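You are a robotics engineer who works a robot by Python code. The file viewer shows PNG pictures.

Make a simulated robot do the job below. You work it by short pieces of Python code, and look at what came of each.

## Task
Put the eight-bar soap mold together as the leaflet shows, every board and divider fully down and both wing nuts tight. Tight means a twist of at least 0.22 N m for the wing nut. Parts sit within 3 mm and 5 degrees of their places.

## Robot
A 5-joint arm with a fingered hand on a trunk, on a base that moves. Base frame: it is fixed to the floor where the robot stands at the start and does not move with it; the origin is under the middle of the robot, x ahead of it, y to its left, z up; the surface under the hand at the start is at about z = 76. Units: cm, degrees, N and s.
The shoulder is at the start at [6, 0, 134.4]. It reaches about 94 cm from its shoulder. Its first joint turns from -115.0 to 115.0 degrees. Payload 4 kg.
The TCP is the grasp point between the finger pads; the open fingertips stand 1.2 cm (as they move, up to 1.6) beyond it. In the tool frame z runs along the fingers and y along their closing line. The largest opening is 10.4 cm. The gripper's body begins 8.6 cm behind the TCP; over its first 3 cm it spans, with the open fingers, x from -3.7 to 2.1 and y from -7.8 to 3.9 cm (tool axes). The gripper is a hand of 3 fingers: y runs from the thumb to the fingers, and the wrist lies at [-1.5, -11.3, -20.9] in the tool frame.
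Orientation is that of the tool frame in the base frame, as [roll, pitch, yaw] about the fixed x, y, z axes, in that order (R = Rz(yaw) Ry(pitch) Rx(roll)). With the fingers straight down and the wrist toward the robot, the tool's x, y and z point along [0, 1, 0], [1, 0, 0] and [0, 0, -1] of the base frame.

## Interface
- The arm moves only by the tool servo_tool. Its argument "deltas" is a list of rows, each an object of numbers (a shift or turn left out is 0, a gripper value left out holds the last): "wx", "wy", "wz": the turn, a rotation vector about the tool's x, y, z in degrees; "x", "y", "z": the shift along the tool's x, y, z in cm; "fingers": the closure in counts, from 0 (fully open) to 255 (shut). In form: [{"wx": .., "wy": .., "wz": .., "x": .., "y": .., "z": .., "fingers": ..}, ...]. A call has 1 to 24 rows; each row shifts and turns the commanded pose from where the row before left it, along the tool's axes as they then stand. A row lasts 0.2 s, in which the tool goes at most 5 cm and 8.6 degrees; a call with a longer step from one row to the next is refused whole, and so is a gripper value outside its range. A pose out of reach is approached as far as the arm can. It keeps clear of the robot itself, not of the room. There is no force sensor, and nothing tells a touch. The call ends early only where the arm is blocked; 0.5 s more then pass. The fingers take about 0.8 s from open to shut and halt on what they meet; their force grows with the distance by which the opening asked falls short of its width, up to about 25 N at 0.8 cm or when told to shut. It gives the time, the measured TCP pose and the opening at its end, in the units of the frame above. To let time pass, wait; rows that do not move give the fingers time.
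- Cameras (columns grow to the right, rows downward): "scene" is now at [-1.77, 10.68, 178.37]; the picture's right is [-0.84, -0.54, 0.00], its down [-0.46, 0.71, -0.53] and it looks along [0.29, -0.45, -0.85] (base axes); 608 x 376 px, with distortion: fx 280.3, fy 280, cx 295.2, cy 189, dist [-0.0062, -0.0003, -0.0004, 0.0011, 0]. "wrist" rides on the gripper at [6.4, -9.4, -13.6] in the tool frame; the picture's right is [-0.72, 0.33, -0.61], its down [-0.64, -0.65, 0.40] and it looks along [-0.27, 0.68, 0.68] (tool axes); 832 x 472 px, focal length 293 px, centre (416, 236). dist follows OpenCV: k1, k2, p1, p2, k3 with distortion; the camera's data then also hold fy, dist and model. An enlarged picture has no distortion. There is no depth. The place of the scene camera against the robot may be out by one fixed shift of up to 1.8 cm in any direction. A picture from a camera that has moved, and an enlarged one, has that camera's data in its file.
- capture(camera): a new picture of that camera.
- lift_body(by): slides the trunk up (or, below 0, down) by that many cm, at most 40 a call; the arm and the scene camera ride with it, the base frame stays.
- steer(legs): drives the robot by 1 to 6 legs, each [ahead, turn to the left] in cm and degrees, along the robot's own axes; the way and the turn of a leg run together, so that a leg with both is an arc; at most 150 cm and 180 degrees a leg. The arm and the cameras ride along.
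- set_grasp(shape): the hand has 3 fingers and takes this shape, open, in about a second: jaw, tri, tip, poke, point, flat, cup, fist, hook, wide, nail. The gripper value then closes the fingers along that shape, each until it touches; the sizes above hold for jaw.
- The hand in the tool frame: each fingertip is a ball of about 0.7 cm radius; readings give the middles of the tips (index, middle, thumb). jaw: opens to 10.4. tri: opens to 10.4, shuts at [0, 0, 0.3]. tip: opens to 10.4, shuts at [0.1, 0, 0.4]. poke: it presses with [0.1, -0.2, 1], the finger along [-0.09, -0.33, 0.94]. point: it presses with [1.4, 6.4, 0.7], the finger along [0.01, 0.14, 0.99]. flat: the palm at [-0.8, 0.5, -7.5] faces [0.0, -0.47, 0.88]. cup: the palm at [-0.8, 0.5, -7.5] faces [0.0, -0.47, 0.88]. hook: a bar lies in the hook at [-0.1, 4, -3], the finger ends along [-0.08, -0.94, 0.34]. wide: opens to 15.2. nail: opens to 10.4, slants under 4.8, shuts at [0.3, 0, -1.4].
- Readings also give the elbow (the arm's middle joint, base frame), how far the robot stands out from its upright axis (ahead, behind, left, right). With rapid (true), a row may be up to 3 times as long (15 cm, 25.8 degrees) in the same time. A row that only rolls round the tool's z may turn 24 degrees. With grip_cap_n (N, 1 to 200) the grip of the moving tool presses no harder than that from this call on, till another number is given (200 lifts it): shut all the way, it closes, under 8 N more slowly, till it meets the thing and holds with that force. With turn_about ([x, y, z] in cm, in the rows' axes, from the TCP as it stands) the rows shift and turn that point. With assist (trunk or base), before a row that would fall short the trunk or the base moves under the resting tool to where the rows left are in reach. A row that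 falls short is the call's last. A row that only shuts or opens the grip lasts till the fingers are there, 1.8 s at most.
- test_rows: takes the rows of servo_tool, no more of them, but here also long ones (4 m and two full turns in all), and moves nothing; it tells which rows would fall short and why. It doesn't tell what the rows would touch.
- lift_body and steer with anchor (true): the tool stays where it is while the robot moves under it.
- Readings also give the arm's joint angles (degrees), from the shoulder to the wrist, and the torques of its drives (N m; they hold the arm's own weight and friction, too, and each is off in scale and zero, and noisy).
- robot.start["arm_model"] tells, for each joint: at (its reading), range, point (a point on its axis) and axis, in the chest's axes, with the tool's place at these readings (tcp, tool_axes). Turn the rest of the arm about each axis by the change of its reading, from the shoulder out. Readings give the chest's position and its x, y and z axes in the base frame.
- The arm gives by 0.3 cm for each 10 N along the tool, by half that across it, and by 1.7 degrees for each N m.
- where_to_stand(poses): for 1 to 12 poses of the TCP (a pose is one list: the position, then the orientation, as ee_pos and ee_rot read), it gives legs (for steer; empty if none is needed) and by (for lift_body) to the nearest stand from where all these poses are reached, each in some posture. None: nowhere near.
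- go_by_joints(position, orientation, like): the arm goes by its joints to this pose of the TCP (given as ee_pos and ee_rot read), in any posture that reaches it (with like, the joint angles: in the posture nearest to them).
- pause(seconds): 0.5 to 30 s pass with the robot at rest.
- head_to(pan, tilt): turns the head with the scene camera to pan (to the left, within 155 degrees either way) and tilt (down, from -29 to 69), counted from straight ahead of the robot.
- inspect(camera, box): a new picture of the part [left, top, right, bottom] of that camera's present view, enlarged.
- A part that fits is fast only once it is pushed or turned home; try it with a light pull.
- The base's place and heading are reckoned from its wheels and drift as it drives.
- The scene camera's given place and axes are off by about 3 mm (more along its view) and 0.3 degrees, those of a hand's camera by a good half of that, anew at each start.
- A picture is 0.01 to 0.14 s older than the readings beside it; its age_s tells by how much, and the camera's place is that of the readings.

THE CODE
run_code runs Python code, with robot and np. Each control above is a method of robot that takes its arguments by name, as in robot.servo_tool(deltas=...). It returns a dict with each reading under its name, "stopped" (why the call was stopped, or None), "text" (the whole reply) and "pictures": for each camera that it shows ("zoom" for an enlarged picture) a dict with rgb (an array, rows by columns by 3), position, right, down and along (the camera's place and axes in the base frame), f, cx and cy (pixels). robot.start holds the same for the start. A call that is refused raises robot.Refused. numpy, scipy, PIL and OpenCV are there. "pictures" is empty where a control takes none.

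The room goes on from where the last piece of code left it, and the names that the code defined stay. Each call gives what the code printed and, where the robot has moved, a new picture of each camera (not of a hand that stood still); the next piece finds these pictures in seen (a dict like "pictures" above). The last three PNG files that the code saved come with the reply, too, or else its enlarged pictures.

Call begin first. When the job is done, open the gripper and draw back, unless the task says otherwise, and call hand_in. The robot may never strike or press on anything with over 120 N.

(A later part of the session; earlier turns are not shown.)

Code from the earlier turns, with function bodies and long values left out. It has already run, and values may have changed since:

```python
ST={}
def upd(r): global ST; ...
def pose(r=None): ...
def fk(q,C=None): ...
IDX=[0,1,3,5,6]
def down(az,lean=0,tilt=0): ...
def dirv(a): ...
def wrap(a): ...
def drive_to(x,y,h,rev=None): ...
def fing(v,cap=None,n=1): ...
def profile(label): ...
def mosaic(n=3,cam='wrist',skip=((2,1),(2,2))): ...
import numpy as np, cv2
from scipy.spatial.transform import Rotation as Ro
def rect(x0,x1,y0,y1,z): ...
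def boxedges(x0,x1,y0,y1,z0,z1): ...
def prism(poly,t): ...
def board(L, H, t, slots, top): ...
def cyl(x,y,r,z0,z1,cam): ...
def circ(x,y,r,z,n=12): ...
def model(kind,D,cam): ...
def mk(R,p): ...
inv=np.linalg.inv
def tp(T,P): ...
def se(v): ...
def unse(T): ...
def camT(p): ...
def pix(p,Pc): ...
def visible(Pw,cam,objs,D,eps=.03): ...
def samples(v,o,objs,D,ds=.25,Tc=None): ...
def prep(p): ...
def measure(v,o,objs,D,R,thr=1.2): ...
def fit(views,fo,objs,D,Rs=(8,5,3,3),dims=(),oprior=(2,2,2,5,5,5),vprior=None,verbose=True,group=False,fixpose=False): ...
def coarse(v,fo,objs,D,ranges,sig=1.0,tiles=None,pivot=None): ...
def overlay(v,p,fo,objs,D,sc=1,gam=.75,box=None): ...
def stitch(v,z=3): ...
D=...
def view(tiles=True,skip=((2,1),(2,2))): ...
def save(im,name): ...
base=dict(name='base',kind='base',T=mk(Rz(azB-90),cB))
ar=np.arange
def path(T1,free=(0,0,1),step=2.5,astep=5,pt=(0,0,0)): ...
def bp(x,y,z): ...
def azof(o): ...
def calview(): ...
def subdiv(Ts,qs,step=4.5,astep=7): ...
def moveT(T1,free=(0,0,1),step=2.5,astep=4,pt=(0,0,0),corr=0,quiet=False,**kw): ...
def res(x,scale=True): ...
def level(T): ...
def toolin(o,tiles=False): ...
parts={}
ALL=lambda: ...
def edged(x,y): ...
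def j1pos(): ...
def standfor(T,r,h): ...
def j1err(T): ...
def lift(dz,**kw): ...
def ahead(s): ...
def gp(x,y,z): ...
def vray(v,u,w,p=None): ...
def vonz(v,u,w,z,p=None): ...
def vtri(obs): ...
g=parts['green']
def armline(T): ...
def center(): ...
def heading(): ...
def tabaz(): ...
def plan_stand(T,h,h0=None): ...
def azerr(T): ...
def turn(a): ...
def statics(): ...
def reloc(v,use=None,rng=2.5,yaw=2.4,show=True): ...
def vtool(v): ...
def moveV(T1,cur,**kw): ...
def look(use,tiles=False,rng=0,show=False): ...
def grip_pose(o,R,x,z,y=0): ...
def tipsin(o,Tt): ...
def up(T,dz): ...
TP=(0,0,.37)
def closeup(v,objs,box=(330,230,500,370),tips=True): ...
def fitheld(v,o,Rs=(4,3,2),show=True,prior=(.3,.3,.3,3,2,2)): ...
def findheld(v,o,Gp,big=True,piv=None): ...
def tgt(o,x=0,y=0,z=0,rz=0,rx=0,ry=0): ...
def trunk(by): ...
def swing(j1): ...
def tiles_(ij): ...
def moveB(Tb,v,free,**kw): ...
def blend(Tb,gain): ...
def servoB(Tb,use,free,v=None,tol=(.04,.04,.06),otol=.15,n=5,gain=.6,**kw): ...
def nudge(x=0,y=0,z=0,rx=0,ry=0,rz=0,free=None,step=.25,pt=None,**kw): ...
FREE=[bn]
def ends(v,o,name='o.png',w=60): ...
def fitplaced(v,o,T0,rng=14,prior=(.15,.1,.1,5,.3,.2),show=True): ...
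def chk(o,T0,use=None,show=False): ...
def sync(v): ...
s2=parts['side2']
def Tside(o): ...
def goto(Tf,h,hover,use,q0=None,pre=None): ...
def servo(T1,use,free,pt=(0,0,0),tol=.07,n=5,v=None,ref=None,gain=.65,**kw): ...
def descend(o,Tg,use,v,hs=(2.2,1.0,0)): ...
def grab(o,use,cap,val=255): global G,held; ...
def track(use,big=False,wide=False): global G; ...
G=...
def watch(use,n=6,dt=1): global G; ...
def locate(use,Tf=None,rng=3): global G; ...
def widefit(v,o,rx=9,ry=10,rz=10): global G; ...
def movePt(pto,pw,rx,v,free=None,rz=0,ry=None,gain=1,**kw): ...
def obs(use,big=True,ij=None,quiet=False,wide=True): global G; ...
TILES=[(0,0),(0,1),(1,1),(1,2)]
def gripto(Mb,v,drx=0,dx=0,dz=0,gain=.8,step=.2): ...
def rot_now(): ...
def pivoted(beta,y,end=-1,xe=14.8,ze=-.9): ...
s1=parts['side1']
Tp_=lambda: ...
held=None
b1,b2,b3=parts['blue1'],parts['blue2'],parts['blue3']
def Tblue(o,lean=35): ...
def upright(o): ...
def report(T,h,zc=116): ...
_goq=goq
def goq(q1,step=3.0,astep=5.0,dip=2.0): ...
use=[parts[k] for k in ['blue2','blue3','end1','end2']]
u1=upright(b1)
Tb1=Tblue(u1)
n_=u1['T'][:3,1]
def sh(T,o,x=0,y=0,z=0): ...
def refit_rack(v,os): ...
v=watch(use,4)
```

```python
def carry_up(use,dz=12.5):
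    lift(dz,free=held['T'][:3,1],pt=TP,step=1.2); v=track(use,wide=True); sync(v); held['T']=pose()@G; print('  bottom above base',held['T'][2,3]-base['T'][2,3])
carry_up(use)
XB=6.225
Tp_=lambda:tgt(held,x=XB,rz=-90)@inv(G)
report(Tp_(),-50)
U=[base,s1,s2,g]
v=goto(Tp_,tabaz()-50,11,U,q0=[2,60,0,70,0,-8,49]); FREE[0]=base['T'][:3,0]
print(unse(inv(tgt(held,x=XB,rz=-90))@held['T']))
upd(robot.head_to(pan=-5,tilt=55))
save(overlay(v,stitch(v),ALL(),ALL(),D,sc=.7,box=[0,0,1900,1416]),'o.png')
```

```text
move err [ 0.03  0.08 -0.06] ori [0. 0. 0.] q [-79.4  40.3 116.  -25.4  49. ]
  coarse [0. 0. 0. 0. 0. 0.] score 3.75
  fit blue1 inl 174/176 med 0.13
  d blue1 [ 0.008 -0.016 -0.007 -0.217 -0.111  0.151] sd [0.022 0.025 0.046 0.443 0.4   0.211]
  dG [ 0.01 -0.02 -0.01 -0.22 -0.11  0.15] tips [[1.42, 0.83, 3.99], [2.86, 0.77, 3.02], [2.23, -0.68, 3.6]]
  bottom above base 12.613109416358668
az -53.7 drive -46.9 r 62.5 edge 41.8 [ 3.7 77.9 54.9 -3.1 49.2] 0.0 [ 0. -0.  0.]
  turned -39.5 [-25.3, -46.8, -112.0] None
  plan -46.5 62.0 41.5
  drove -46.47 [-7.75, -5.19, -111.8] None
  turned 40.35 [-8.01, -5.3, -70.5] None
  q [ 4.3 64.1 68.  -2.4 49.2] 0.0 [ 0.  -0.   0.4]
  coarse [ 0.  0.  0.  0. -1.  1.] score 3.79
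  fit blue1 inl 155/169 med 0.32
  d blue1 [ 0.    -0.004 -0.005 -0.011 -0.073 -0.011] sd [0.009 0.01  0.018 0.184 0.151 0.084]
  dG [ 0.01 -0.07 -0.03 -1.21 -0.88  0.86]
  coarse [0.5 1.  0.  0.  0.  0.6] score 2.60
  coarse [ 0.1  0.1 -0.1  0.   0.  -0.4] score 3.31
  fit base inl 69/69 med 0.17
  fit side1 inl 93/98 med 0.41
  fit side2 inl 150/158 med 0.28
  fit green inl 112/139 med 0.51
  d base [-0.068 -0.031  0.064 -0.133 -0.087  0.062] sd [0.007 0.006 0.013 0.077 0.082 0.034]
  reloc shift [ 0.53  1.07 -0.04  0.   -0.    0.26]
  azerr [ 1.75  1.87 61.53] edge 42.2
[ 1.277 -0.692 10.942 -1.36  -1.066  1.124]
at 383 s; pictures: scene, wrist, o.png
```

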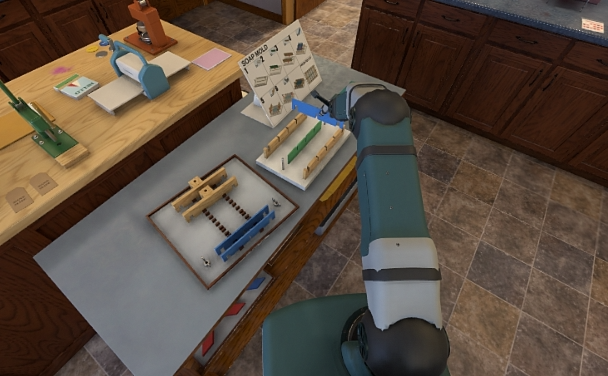

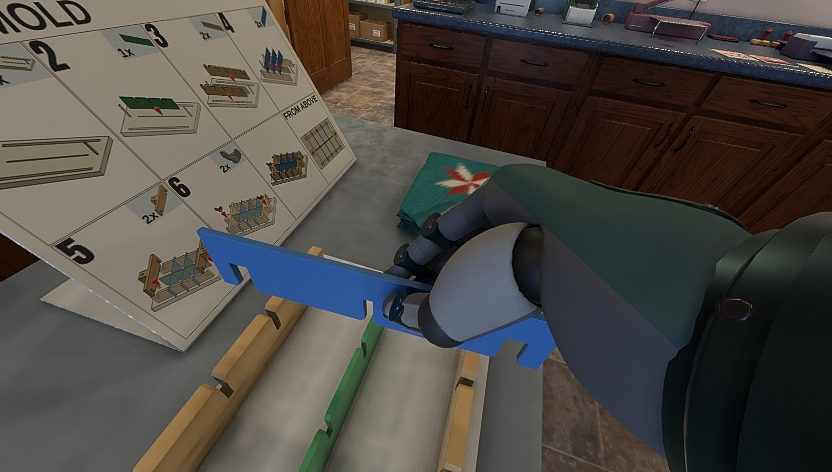

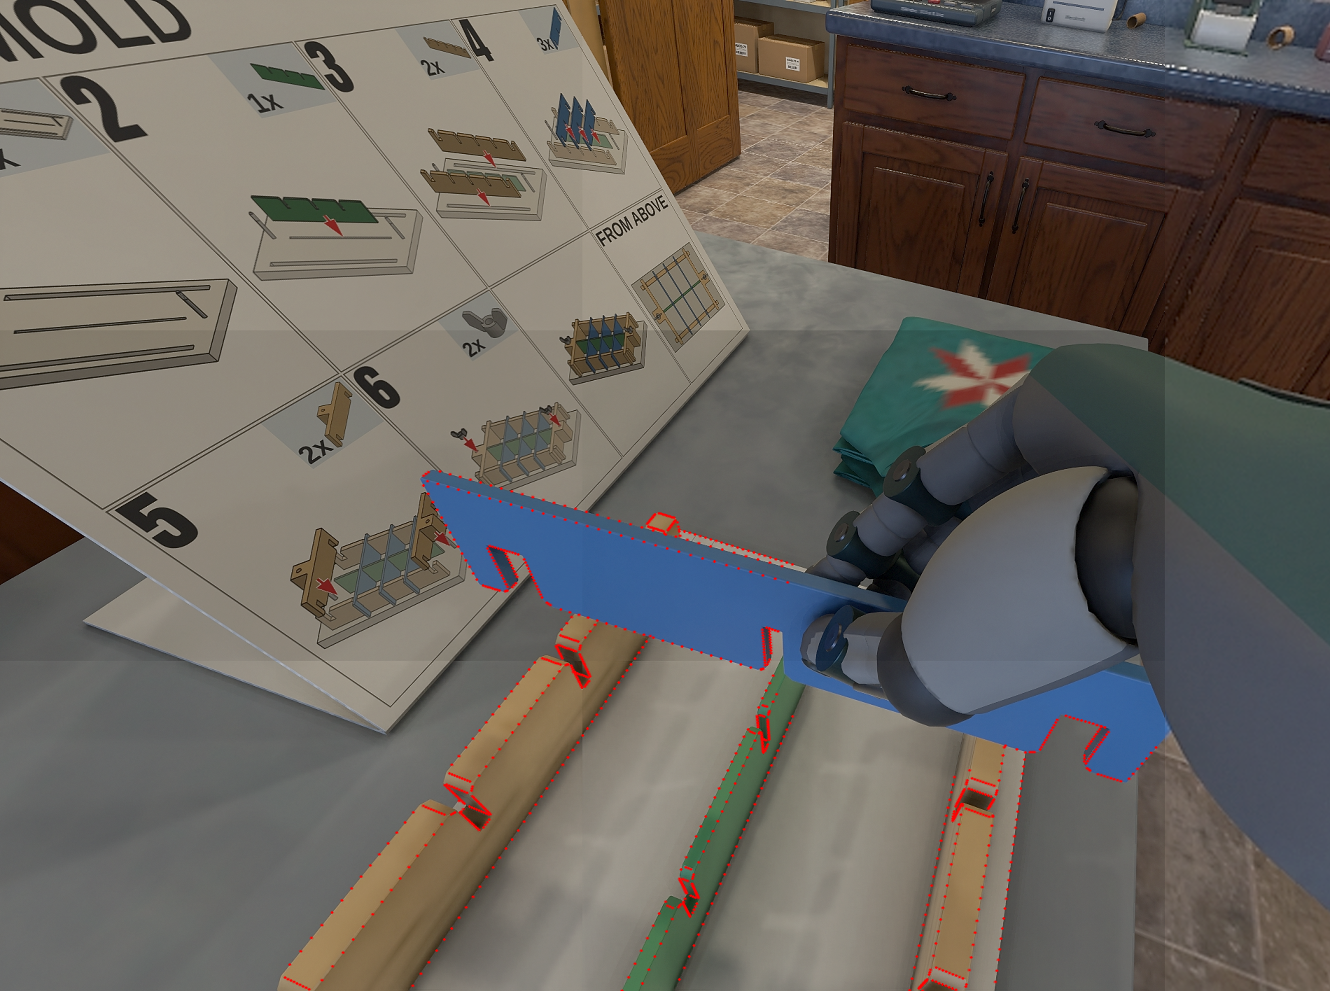

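```python
def obsX(Tt,use,big=True,ij=None):
    v=obs(use,big=big,ij=ij,quiet=True); M=inv(Tt)@held['T']; E=tp(M,[[-9.2,0,0],[0,0,0],[9.2,0,0]])
    Ms=measure(v,held,ALL(),D,2); 
    print('  notches',E.round(2).tolist(),'rot',Ro.from_matrix(M[:3,:3]).as_euler('xyz',degrees=True).round(1),'%d/%d'%(sum(len(m['I']) for m in Ms),sum(m['ntot'] for m in Ms)),'tq',np.array(ST['joint torques'])[IDX])
    return v
def alignX(Tt,z,use,v,n=3,tol=.08,otol=.35,step=1.,gain=.65,x=0,y=0):
    for i in range(n+1):
        M=inv(Tt)@held['T']; e=Ro.from_matrix(M[:3,:3]).as_euler('xyz',degrees=True); err=M[:3,3]-[x,y,z]
        if (np.abs(err)<[tol,tol,.2]).all() and abs(e[2])<otol or i==n: return v
        Tb=Tt@mk(Ro.from_euler('xyz',[0,e[1],(1-gain)*np.clip(e[2],-.6,.6)],degrees=True).as_matrix(),np.array([x,y,z])+(1-gain)*np.clip(err,-.2,.2))
        moveB(Tb,v,Tt[:3,1],step=step); v=obsX(Tt,use)
TILES=[(0,1),(1,1),(1,2),(0,2)]
Tt=tgt(held,x=XB,rz=-90)
v=alignX(Tt,6.0,U,v,n=3,step=1.2)
save(overlay(v,stitch(v),ALL(),ALL(),D,sc=1,box=[400,500,1900,1416]),'o.png')
```

```text
notches [[-9.09, -0.38, 6.3], [0.1, -0.09, 6.01], [9.29, 0.2, 5.71]] rot [-0.4  1.8  1.8] 168/168 tq [ -0.28 -22.91  -5.42  -1.13   0.1 ]
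  notches [[-9.09, -0.06, 6.93], [0.07, -0.05, 6.12], [9.24, -0.04, 5.31]] rot [0.1 5.  0.1] 168/168 tq [ -0.55 -21.21  -5.97  -1.11   0.08]
at 385 s; pictures: scene, wrist, o.png
```

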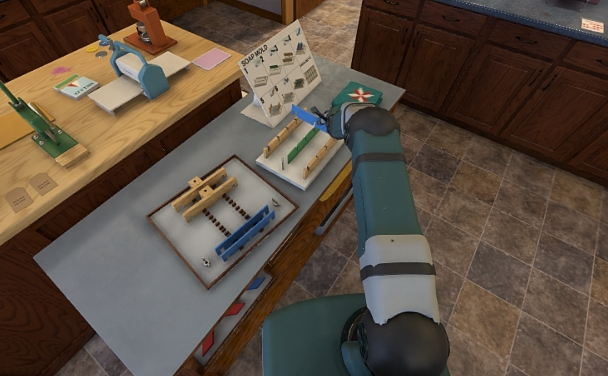

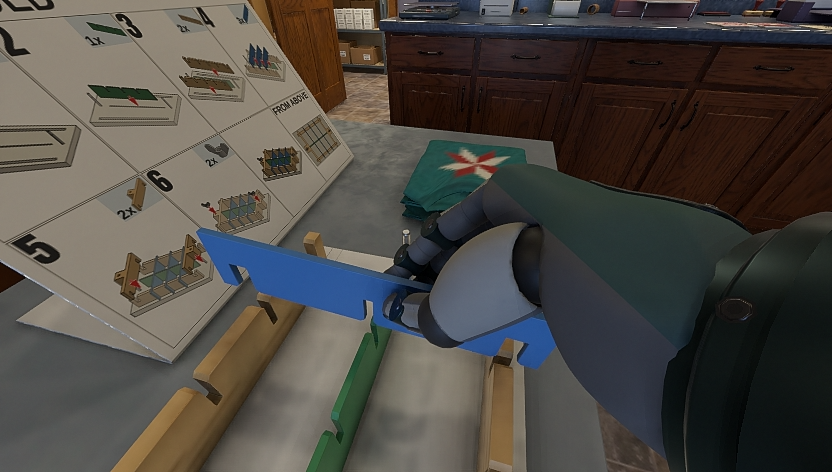

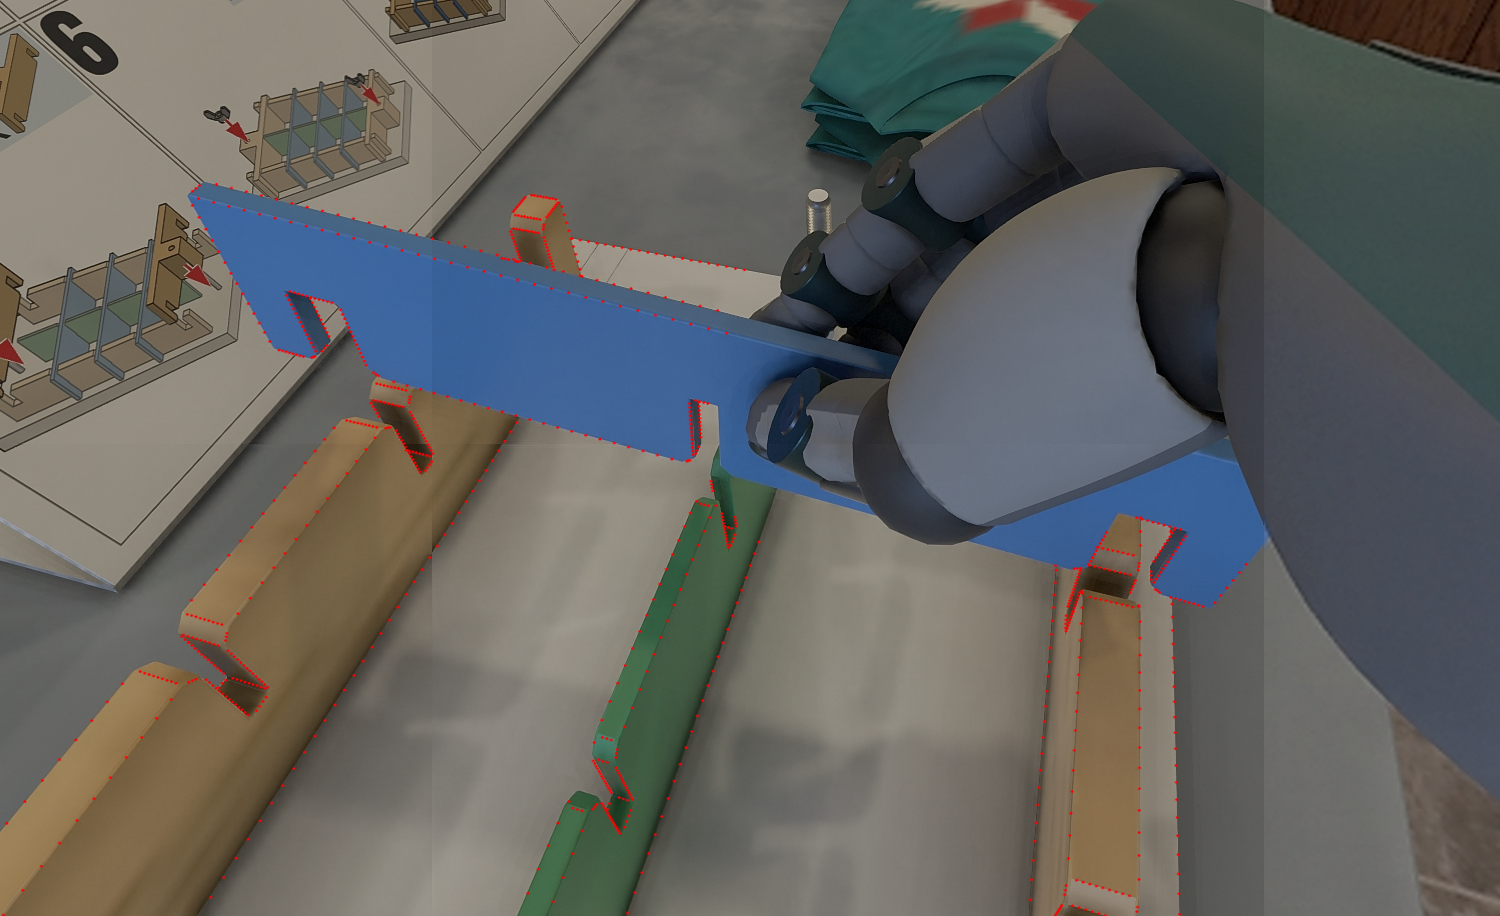

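```python
v=alignX(Tt,4.3,U,v,n=2,step=.5)
v=alignX(Tt,3.0,U,v,n=2,step=.3,otol=.6)
save(overlay(v,stitch(v),ALL(),ALL(),D,sc=1,box=[400,500,1900,1416]),'o.png')
```

```text
notches [[-9.17, 0.28, 5.08], [-0.0, 0.09, 4.37], [9.17, -0.09, 3.66]] rot [-0.2  4.4 -1.1] 161/161 tq [ -0.45 -22.29  -5.91  -1.09   0.03]
  notches [[-9.2, 0.06, 4.85], [-0.01, -0.01, 4.32], [9.17, -0.08, 3.79]] rot [-0.5  3.3 -0.5] 161/161 tq [ -0.55 -23.06  -5.47  -1.13   0.04]
  notches [[-9.17, 0.01, 3.58], [0.02, 0.01, 3.07], [9.21, 0.02, 2.56]] rot [-0.   3.2  0. ] 126/126 tq [ -0.34 -22.36  -5.79  -1.16   0.07]
at 388 s; pictures: scene, wrist, o.png
```

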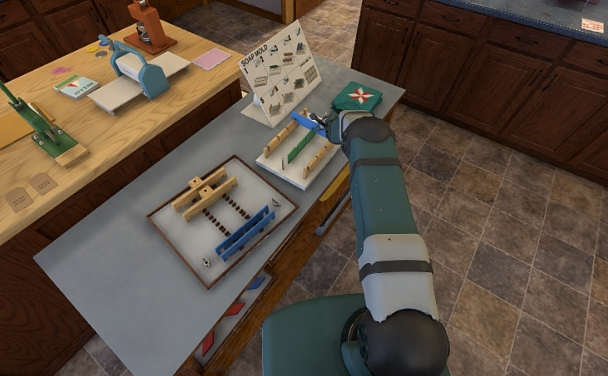

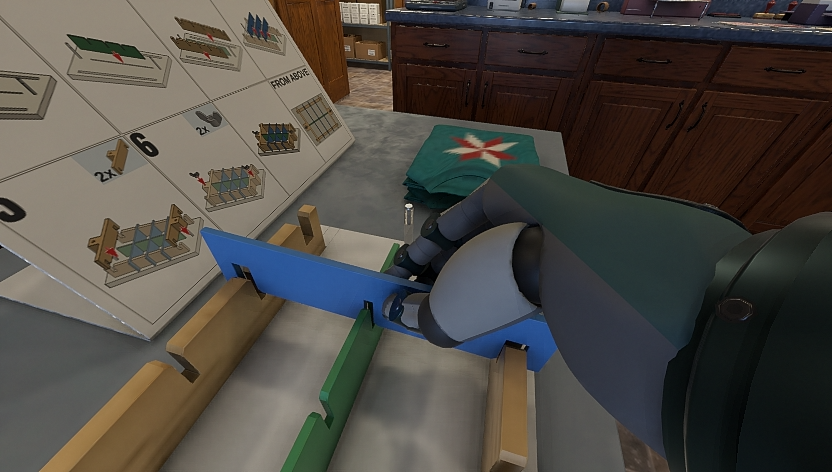

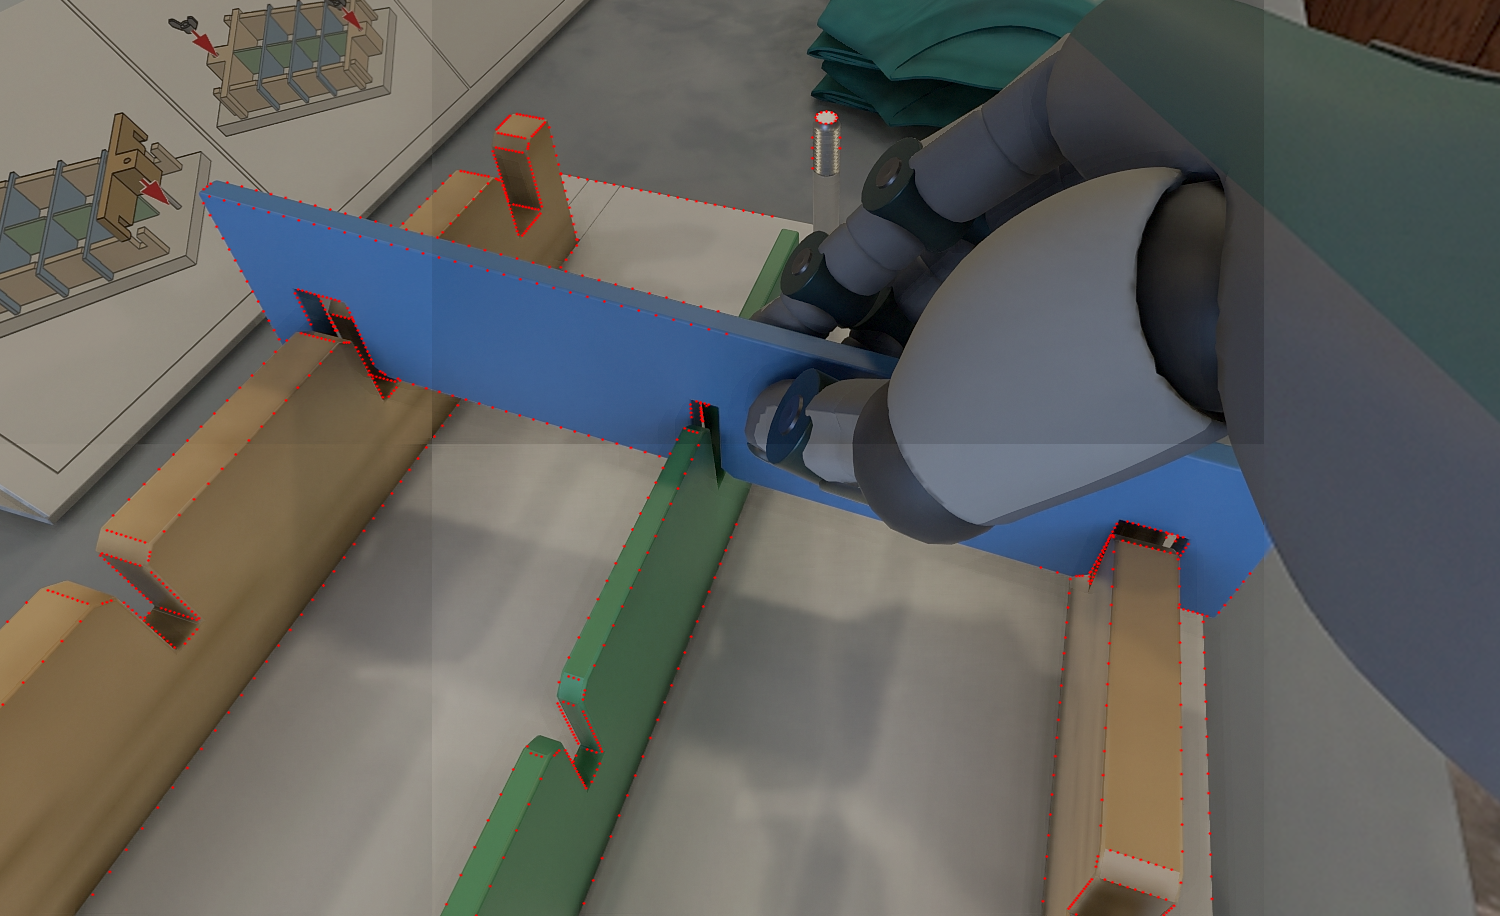

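```python
def stepdown(Tt,use,dz,gain=.6,x0=0):
    M=inv(Tt)@held['T']; c=tp(M,[0,0,2.5])[0]
    d=inv(base['T'])[:3,:3]@Tt[:3,:3]@np.array([-gain*(M[0,3]+c[0]-2*x0)/2,-gain*c[1],-dz])
    nudge(*d,pt=TP,step=.15,free=Tt[:3,1]); return obsX(Tt,use)
def sink(Tt,use,zend=.1,dz=.6):
    global v
    for i in range(12):
        z0=(inv(Tt)@held['T'])[2,3]; d=min(dz,z0-zend+.1)
        v=stepdown(Tt,use,d); z1=(inv(Tt)@held['T'])[2,3]
        if z1<zend+.06 or z0-z1<.35*d: break
sink(Tt,U)
save(overlay(v,stitch(v),ALL(),ALL(),D,sc=1,box=[400,500,1900,1416]),'o.png')
```

```text
notches [[-9.16, 0.0, 2.93], [0.03, 0.0, 2.45], [9.22, -0.0, 1.97]] rot [ 0.  3. -0.] 102/102 tq [ -0.43 -22.21  -5.64  -1.04   0.06]
  notches [[-9.17, -0.06, 2.0], [0.02, -0.03, 1.73], [9.22, 0.0, 1.45]] rot [0.3 1.7 0.2] 83/83 tq [ -0.7  -22.52  -6.02  -0.98   0.08]
  notches [[-9.22, -0.03, 1.34], [-0.03, 0.02, 1.11], [9.17, 0.07, 0.89]] rot [0.4 1.4 0.3] 79/79 tq [ -0.52 -22.33  -5.67  -1.06   0.04]
  notches [[-9.24, 0.01, 0.74], [-0.05, 0.03, 0.5], [9.15, 0.06, 0.26]] rot [1.1 1.5 0.2] 77/77 tq [ -0.58 -22.22  -5.88  -1.12   0.03]
  notches [[-9.17, 0.07, 0.09], [0.03, 0.05, 0.15], [9.23, 0.04, 0.22]] rot [ 1.  -0.4 -0.1] 73/73 tq [  0.17 -20.87  -5.15  -0.74   0.03]
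at 394 s; pictures: scene, wrist, o.png
```

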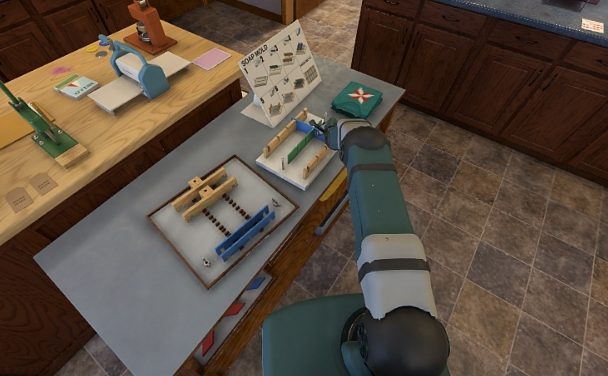

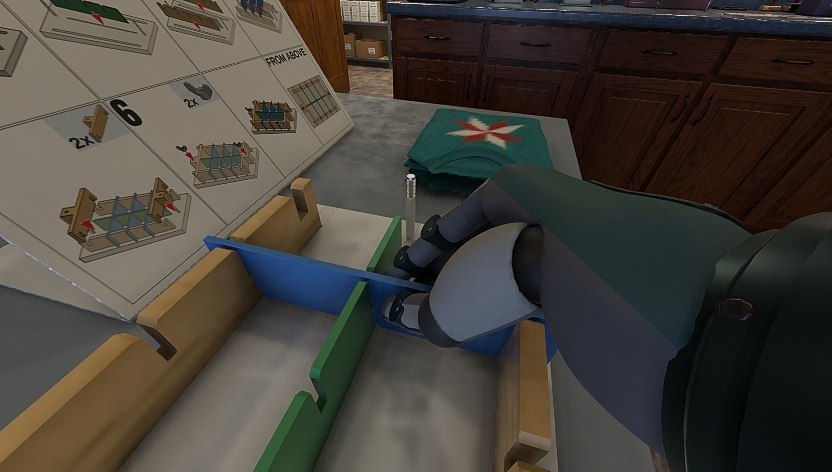

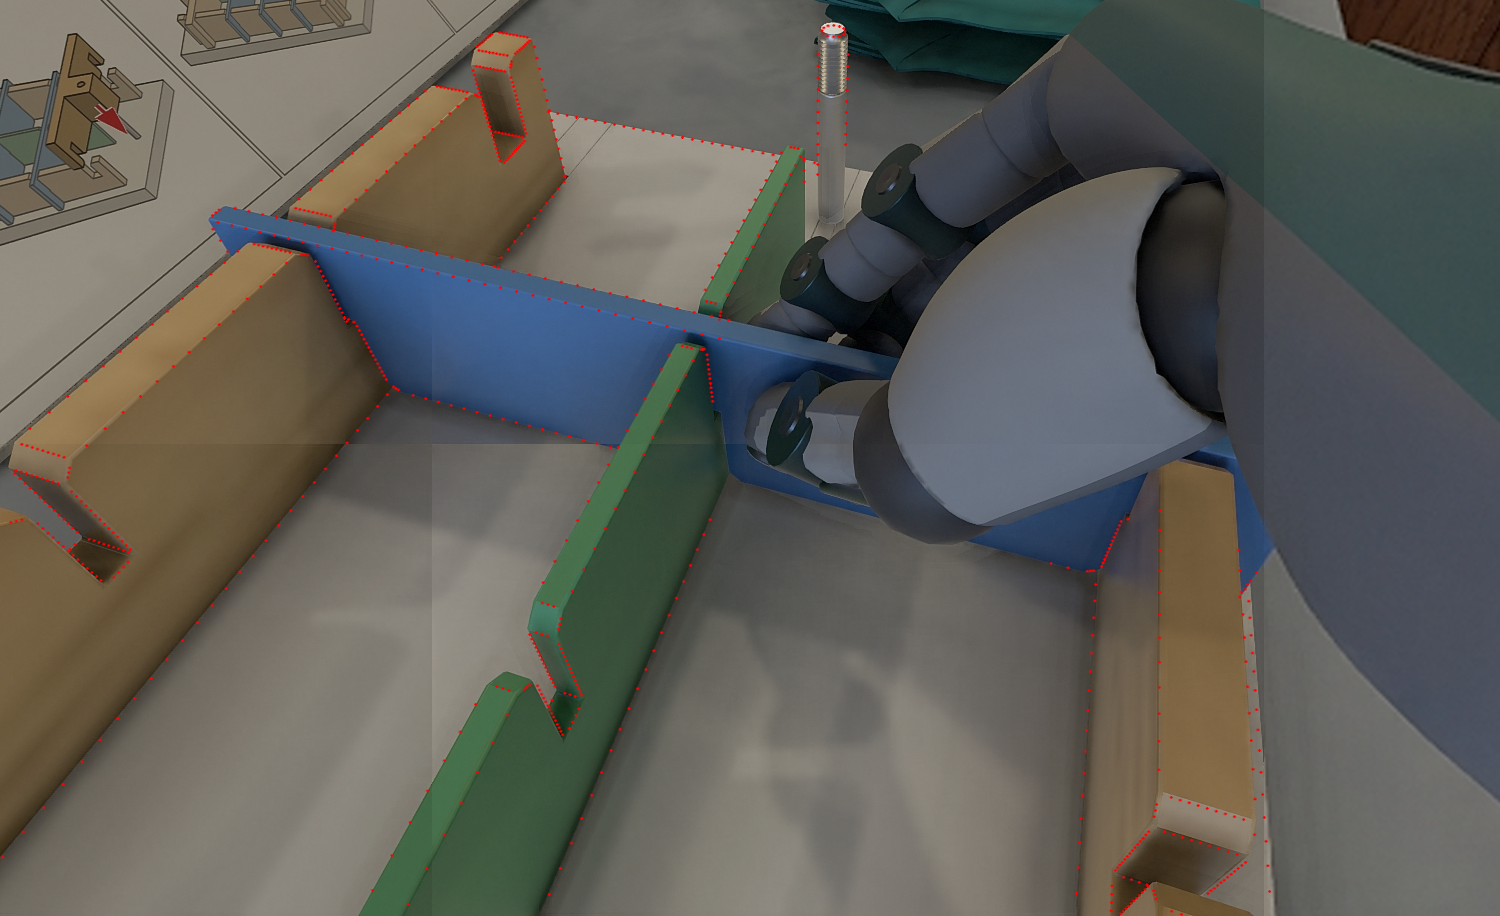

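```python
v=stepdown(Tt,U,.15)
def release(val,use,Tt,up1=3,up2=10):
    global held
    o=held; nudge(z=.1,pt=TP,free=Tt[:3,1]); fing(val); held=None
    nudge(z=up1,pt=TP,step=.6,free=Tt[:3,1])
    v=look(use,tiles=tiles_(TILES)); o['T']=Tt@se([0,0,.1,0,0,0]); o['prior']=(.15,.15,.3,3,1,.5); fit([v],[o],ALL(),D,Rs=(7,5,3))
    M=inv(Tt)@o['T']; print('  seated',o['name'],unse(M).round(2)); im=overlay(v,stitch(v),[o],ALL(),D,sc=1,box=[400,500,1900,1416])
    nudge(z=up2,pt=TP,step=2,free=Tt[:3,1]); sync(look(use)); return im
save(release(215,U,Tt),'o.png')
```

```text
notches [[-9.17, 0.05, 0.08], [0.03, 0.04, 0.15], [9.23, 0.03, 0.21]] rot [ 0.7 -0.4 -0.1] 73/73 tq [  0.3  -19.08  -4.    -0.36  -0.12]
  fit blue1 inl 93/100 med 0.19
  d blue1 [ 0.04   0.041  0.028  0.585 -0.118  0.037] sd [0.013 0.015 0.029 0.182 0.29  0.168]
  seated blue1 [ 0.04  0.04  0.13  0.59 -0.12  0.04]
at 399 s; pictures: scene, wrist, o.png
```

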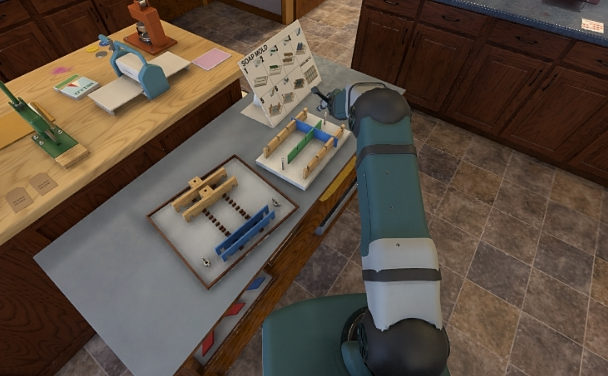

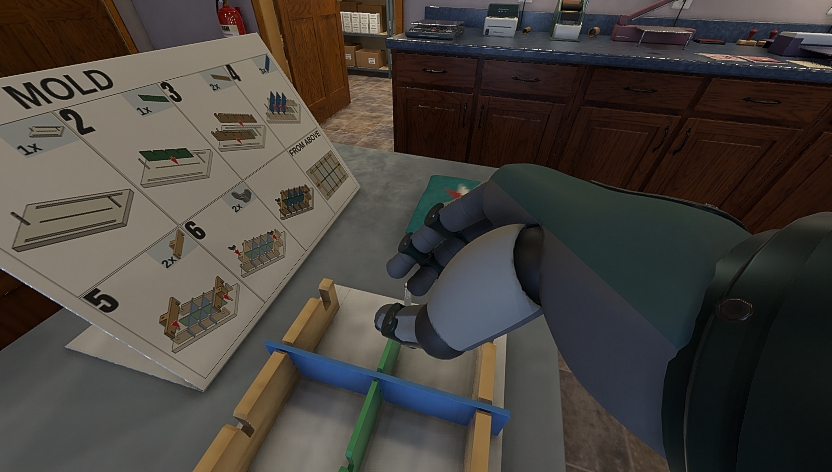

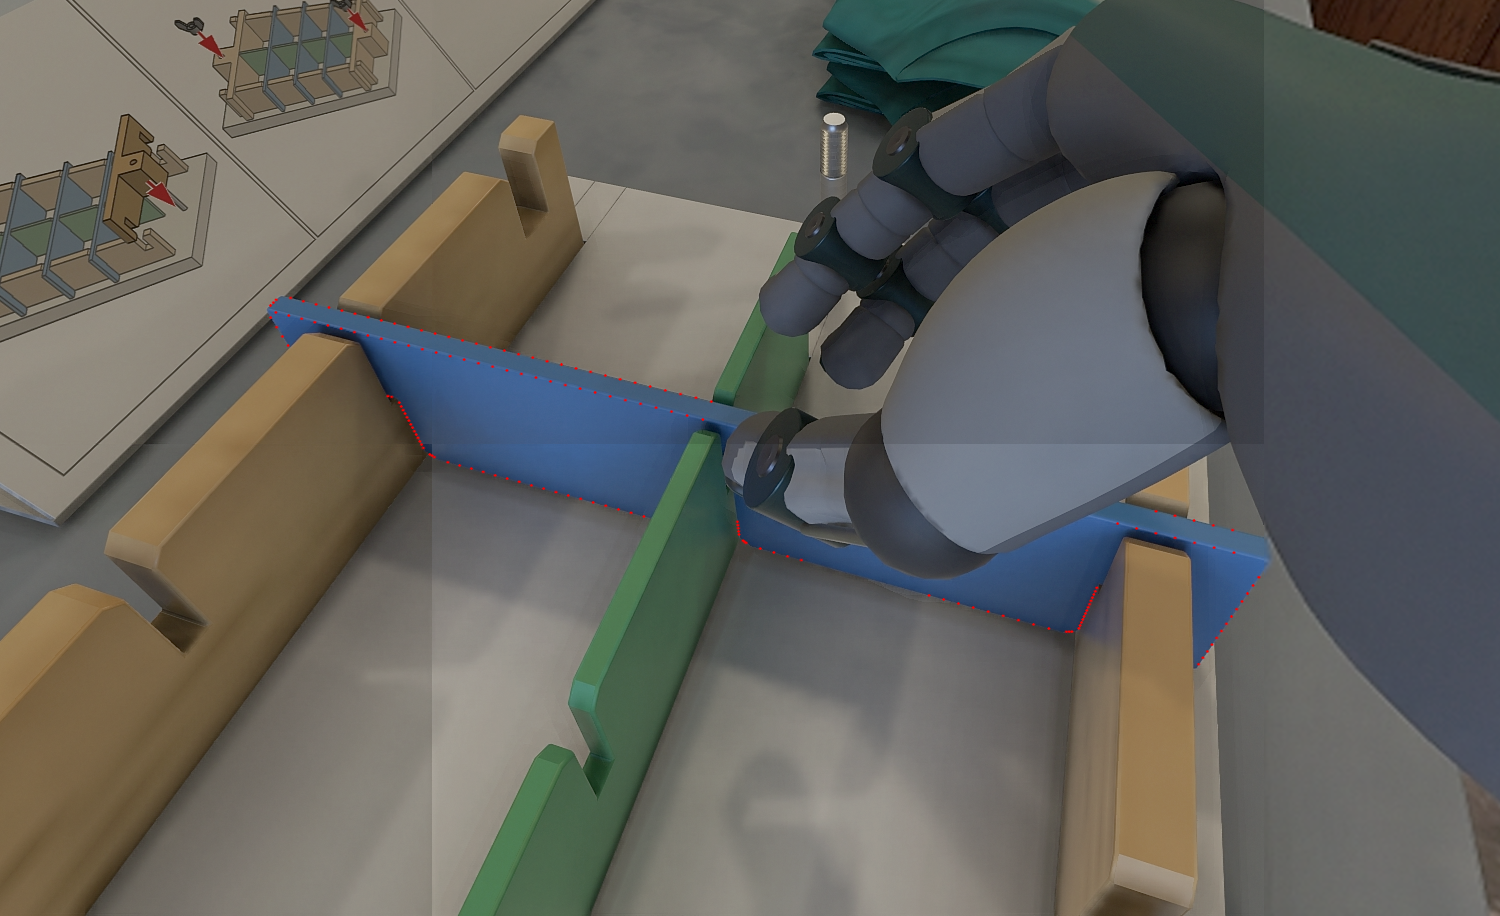

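```python
def travel(j1,lean=1):
    q=np.array(ST['joint angles']); goq([q[0],40,0,116,0,-25,49*lean],step=2.5); swing(j1)
def pick_blue(o,use):
    global v,n_
    u=upright(o); fing(225)
    v=goto(lambda:Tblue(upright(o)),tabaz()-50,12,use,q0=[-79,50,0,108,0,-36,49])
    refit_rack(v,[o]); u=upright(o); T=Tblue(u); n_=u['T'][:3,1]
    v=servo(sh(T,u,y=.05,z=2.6),use,n_,TP,v=v,n=3,tol=.12,step=2,ref=u)
    v=servo(sh(T,u,y=.08,z=1.0),use,n_,TP,v=v,n=2,tol=.12,step=.5,ref=u)
    v=servo(sh(T,u,y=.05,z=-.1),use,n_,TP,v=v,n=2,tol=.1,step=.3,ref=u); print(tipsin(u,vtool(v)))
travel(-79)
use=[parts[k] for k in ['blue2','blue3','end1','end2']]
pick_blue(b2,use); use=use[1:]
v=grab(b2,use,12)
lift(1.8,free=n_,pt=TP,step=.4); v=track(use,wide=True); v=watch(use,2)
print(tp(held['T'],[[-11.2,0,0],[11.2,0,0]])[:,2]-b3['T'][2,3])
save(closeup(v,[held]),'o.png')
```

```text
turned -40.62 [-7.81, -4.77, -111.0] None
  plan 44.2 38.9 41.9
  drove 44.16 [-23.5, -45.14, -110.5] None
  turned 39.28 [-23.81, -45.32, -70.9] None
  q [-77.8  41.4 122.  -32.5  49.3] 0.0 [-0.  -0.  -0.9]
  coarse [-0.25 -1.5   0.    0.    0.    0.  ] score 2.51
  coarse [0.  0.1 0.  0.  0.  0.2] score 3.55
  fit blue2 inl 211/220 med 0.17
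  fit blue3 inl 162/166 med 0.19
  fit end1 inl 92/94 med 0.20
  fit end2 inl 124/129 med 0.20
  d blue2 [-0.033 -0.036  0.005 -0.068 -0.034 -0.165] sd [0.007 0.006 0.02  0.044 0.116 0.028]
  reloc shift [-0.28 -1.44  0.01  0.    0.    0.03]
  azerr [ 0.49  0.33 38.01] edge 41.0
  coarse [0. 0. 0. 0. 0. 0.] score 3.62
blue2 [0.   0.   0.   0.05 0.03 0.03]
  servo [0.32 1.64 9.27] [ 0.09  0.15 -1.26]
  servo [ 0.17 -0.08 -0.06] [-0.03 -0.02  0.03]
  servo [ 0.11 -0.03  0.08] [-0.04 -0.04  0.01]
  servo [ 0.11 -0.06  1.68] [-0.04 -0.04  0.01]
  servo [-0.01  0.02  0.02] [-0.03 -0.    0.05]
  servo [-0.01  0.05  1.12] [-0.03 -0.    0.05]
  servo [-0.05  0.12  0.17] [0.29 0.27 0.05]
  servo [-0.07  0.   -0.07] [-0.06  0.01  0.13]
[[ 1.294  1.502  4.044]
 [ 2.849  1.215  3.126]
 [ 2.185 -1.336  3.671]]
  w 0.1 [[0.89, 0.9, 0.41], [-0.91, 0.79, 0.45], [-0.04, -0.72, 0.34]]
  fit blue2 inl 162/168 med 0.28
  d blue2 [ 0.013  0.006 -0.026 -0.131  0.212  0.132] sd [0.009 0.01  0.019 0.175 0.162 0.089]
  moved [ 0.06 -0.03  0.03 -1.97 -0.11  0.71] tips [[1.39, 0.87, 4.03], [2.84, 0.77, 2.95], [2.17, -0.75, 3.5]]
  move err [-0.11  0.03  0.12] ori [0. 0. 0.] q [-79.1  57.9 116.2 -43.1  49.5]
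  coarse [ 0.  0.  0.  0. -1.  0.] score 3.57
  fit blue2 inl 173/176 med 0.13
  d blue2 [-0.033 -0.016  0.012  0.01   0.534  0.199] sd [0.022 0.026 0.046 0.45  0.398 0.22 ]
  dG [ 0.03 -0.02 -0.03  0.01 -0.47  0.2 ] tips [[1.4, 0.88, 4.04], [2.84, 0.78, 2.96], [2.17, -0.74, 3.51]]
[0.   0.   0.   0.04 0.04 0.03] [[0.89, 0.9, 0.41], [-0.91, 0.79, 0.45], [-0.04, -0.72, 0.34]] 0.09
[ 0. -0.  0. -0. -0. -0.] [[0.89, 0.9, 0.41], [-0.91, 0.79, 0.45], [-0.04, -0.72, 0.34]] 0.09
[1.767 1.983]
at 430 s; pictures: scene, wrist, o.png
```

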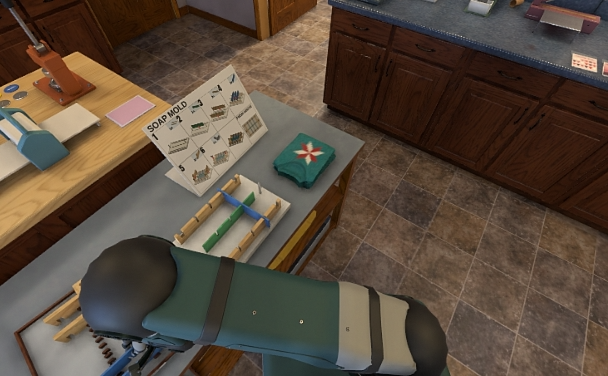

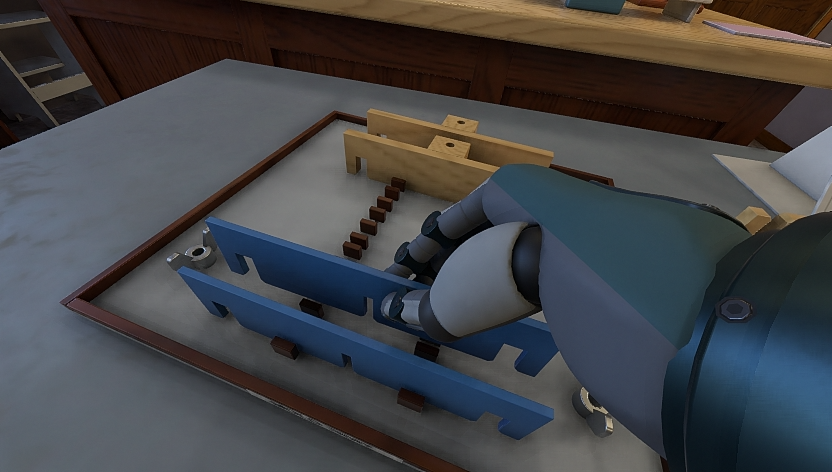

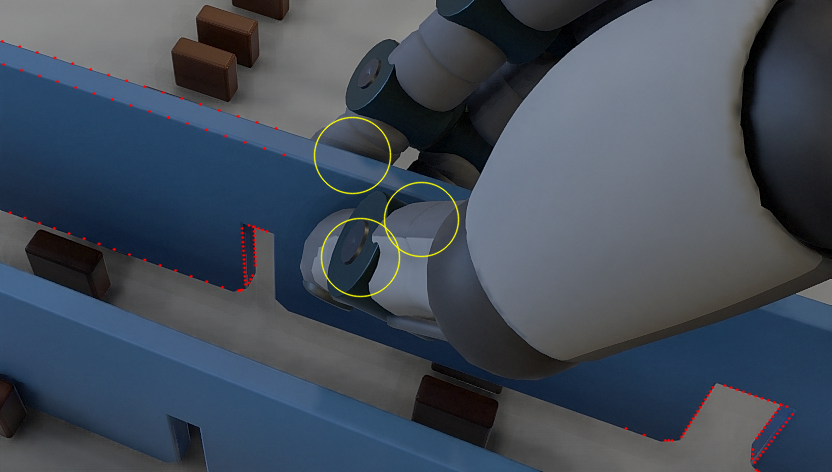

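```python
carry_up(use)
XB=0
U=[base,s1,s2,g,b1]
v=goto(Tp_,tabaz()-50,11,U,q0=[2,60,0,70,0,-8,49]); FREE[0]=base['T'][:3,0]
Tt=tgt(held,x=XB,rz=-90)
v=alignX(Tt,6.3,U,v,n=3,step=1.2)
save(overlay(v,stitch(v),ALL(),ALL(),D,sc=1,box=[400,500,1900,1416]),'o.png')
```

```text
move err [-0.05 -0.03  0.01] ori [0. 0. 0.] q [-79.   36.8 124.6 -30.4  49.5]
  coarse [0. 0. 0. 0. 0. 0.] score 3.79
  fit blue2 inl 176/178 med 0.12
  d blue2 [ 0.007 -0.008 -0.011 -0.142 -0.12   0.063] sd [0.022 0.026 0.046 0.451 0.397 0.217]
  dG [ 0.01 -0.01 -0.01 -0.14 -0.12  0.06] tips [[1.4, 0.88, 4.05], [2.84, 0.78, 2.96], [2.17, -0.74, 3.51]]
  bottom above base 12.640433416006289
  turned -40.19 [-23.48, -45.41, -111.4] None
  plan -48.0 59.2 40.7
  drove -48.01 [-6.97, -1.37, -111.3] None
  turned 40.13 [-6.95, -1.44, -70.2] None
  q [ 3.7 60.7 75.7 -7.4 48.6] 0.0 [ 0.  -0.   0.3]
  coarse [0. 0. 0. 2. 0. 1.] score 3.69
  fit blue2 inl 151/168 med 0.25
  d blue2 [-0.    -0.004 -0.004 -0.007 -0.099 -0.019] sd [0.009 0.01  0.018 0.174 0.154 0.081]
  dG [-0.04  0.04 -0.02  1.33 -0.03  1.22]
  coarse [0.75 1.   0.   0.   0.   0.6 ] score 2.50
  coarse [ 0.   0.1 -0.2  0.   0.  -0.2] score 3.32
  fit base inl 70/72 med 0.31
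  fit side1 inl 72/92 med 0.59
  fit side2 inl 225/235 med 0.20
  fit green inl 123/139 med 0.33
  d base [-0.045 -0.028  0.073  0.083 -0.059 -0.163] sd [0.007 0.006 0.013 0.079 0.061 0.031]
  reloc shift [ 0.7   1.07 -0.13  0.   -0.    0.24]
  azerr [ 1.28  1.35 60.06] edge 41.7
  notches [[-9.12, -0.07, 6.5], [0.08, -0.03, 6.34], [9.28, 0.01, 6.18]] rot [0.4 1.  0.3] 168/168 tq [ -0.56 -22.28  -5.18  -1.06  -0.01]
at 452 s; pictures: scene, wrist, o.png
```

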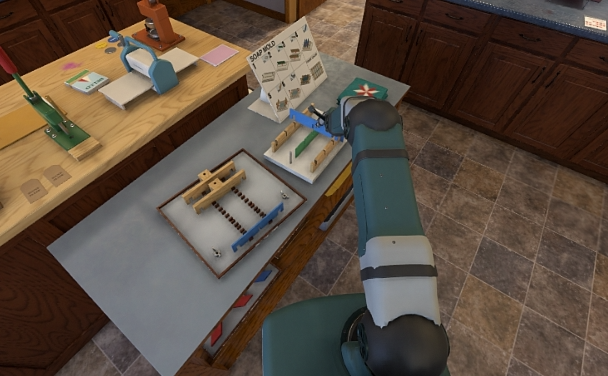

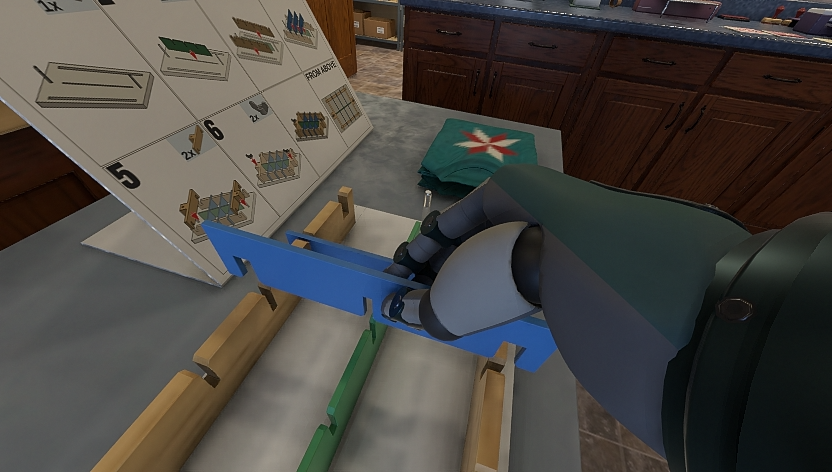

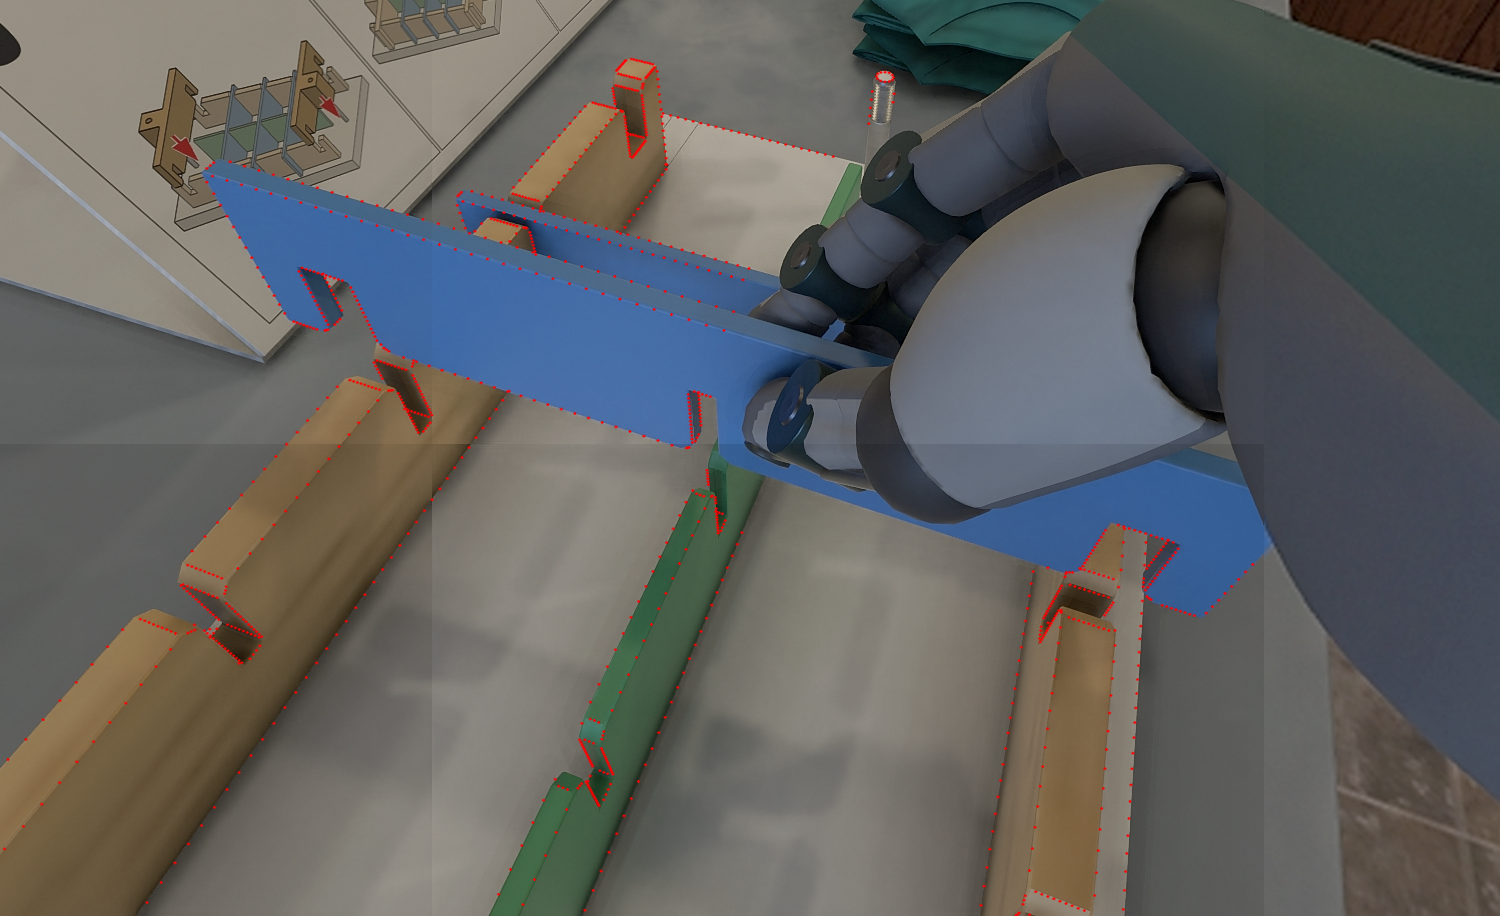

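```python
v=alignX(Tt,4.3,U,v,n=2,step=.5)
v=alignX(Tt,3.0,U,v,n=2,step=.3,otol=.6)
sink(Tt,U)
save(overlay(v,stitch(v),ALL(),ALL(),D,sc=1,box=[400,500,1900,1416]),'o.png')
```

```text
notches [[-9.16, -0.11, 4.57], [0.04, -0.1, 4.46], [9.24, -0.09, 4.36]] rot [-1.3  0.7  0.1] 169/169 tq [ -0.82 -21.55  -5.26  -0.97   0.04]
  notches [[-9.16, -0.13, 4.55], [0.03, -0.12, 4.29], [9.23, -0.11, 4.04]] rot [-0.4  1.6  0.1] 164/164 tq [ -0.35 -21.82  -5.48  -0.94   0.05]
  notches [[-9.17, 0.14, 3.16], [0.02, -0.11, 3.11], [9.22, -0.37, 3.07]] rot [-2.7  0.3 -1.6] 126/126 tq [ -0.4  -22.21  -5.68  -1.14   0.1 ]
  notches [[-9.15, 0.12, 3.11], [0.05, 0.0, 2.99], [9.25, -0.12, 2.86]] rot [-0.4  0.8 -0.8] 121/121 tq [ -0.52 -21.92  -5.53  -0.99   0.09]
  notches [[-9.16, 0.03, 2.4], [0.04, -0.01, 2.35], [9.24, -0.05, 2.29]] rot [-0.2  0.3 -0.3] 98/98 tq [ -0.38 -22.34  -5.24  -1.07   0.07]
  notches [[-9.15, -0.02, 1.74], [0.05, -0.03, 1.71], [9.25, -0.04, 1.67]] rot [-0.1  0.2 -0.1] 87/87 tq [ -0.46 -21.93  -5.55  -1.14   0.07]
  notches [[-9.23, -0.02, 1.18], [-0.03, -0.04, 1.2], [9.17, -0.05, 1.22]] rot [-0.1 -0.1 -0.1] 82/82 tq [ -0.25 -21.84  -5.59  -1.05   0.  ]
  notches [[-9.18, -0.08, 0.51], [0.02, -0.08, 0.56], [9.22, -0.09, 0.6]] rot [-0.3 -0.3 -0. ] 78/78 tq [ -0.49 -21.28  -5.43  -1.     0.07]
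  notches [[-9.16, 0.0, 0.08], [0.04, -0.02, 0.18], [9.24, -0.04, 0.27]] rot [-0.2 -0.6 -0.1] 77/77 tq [  0.08 -21.    -4.45  -0.54   0.  ]
  notches [[-9.17, 0.01, 0.08], [0.03, -0.02, 0.18], [9.23, -0.04, 0.28]] rot [-0.1 -0.6 -0.1] 77/77 tq [ -0.12 -18.51  -3.42  -0.19  -0.06]
at 463 s; pictures: scene, wrist, o.png
```

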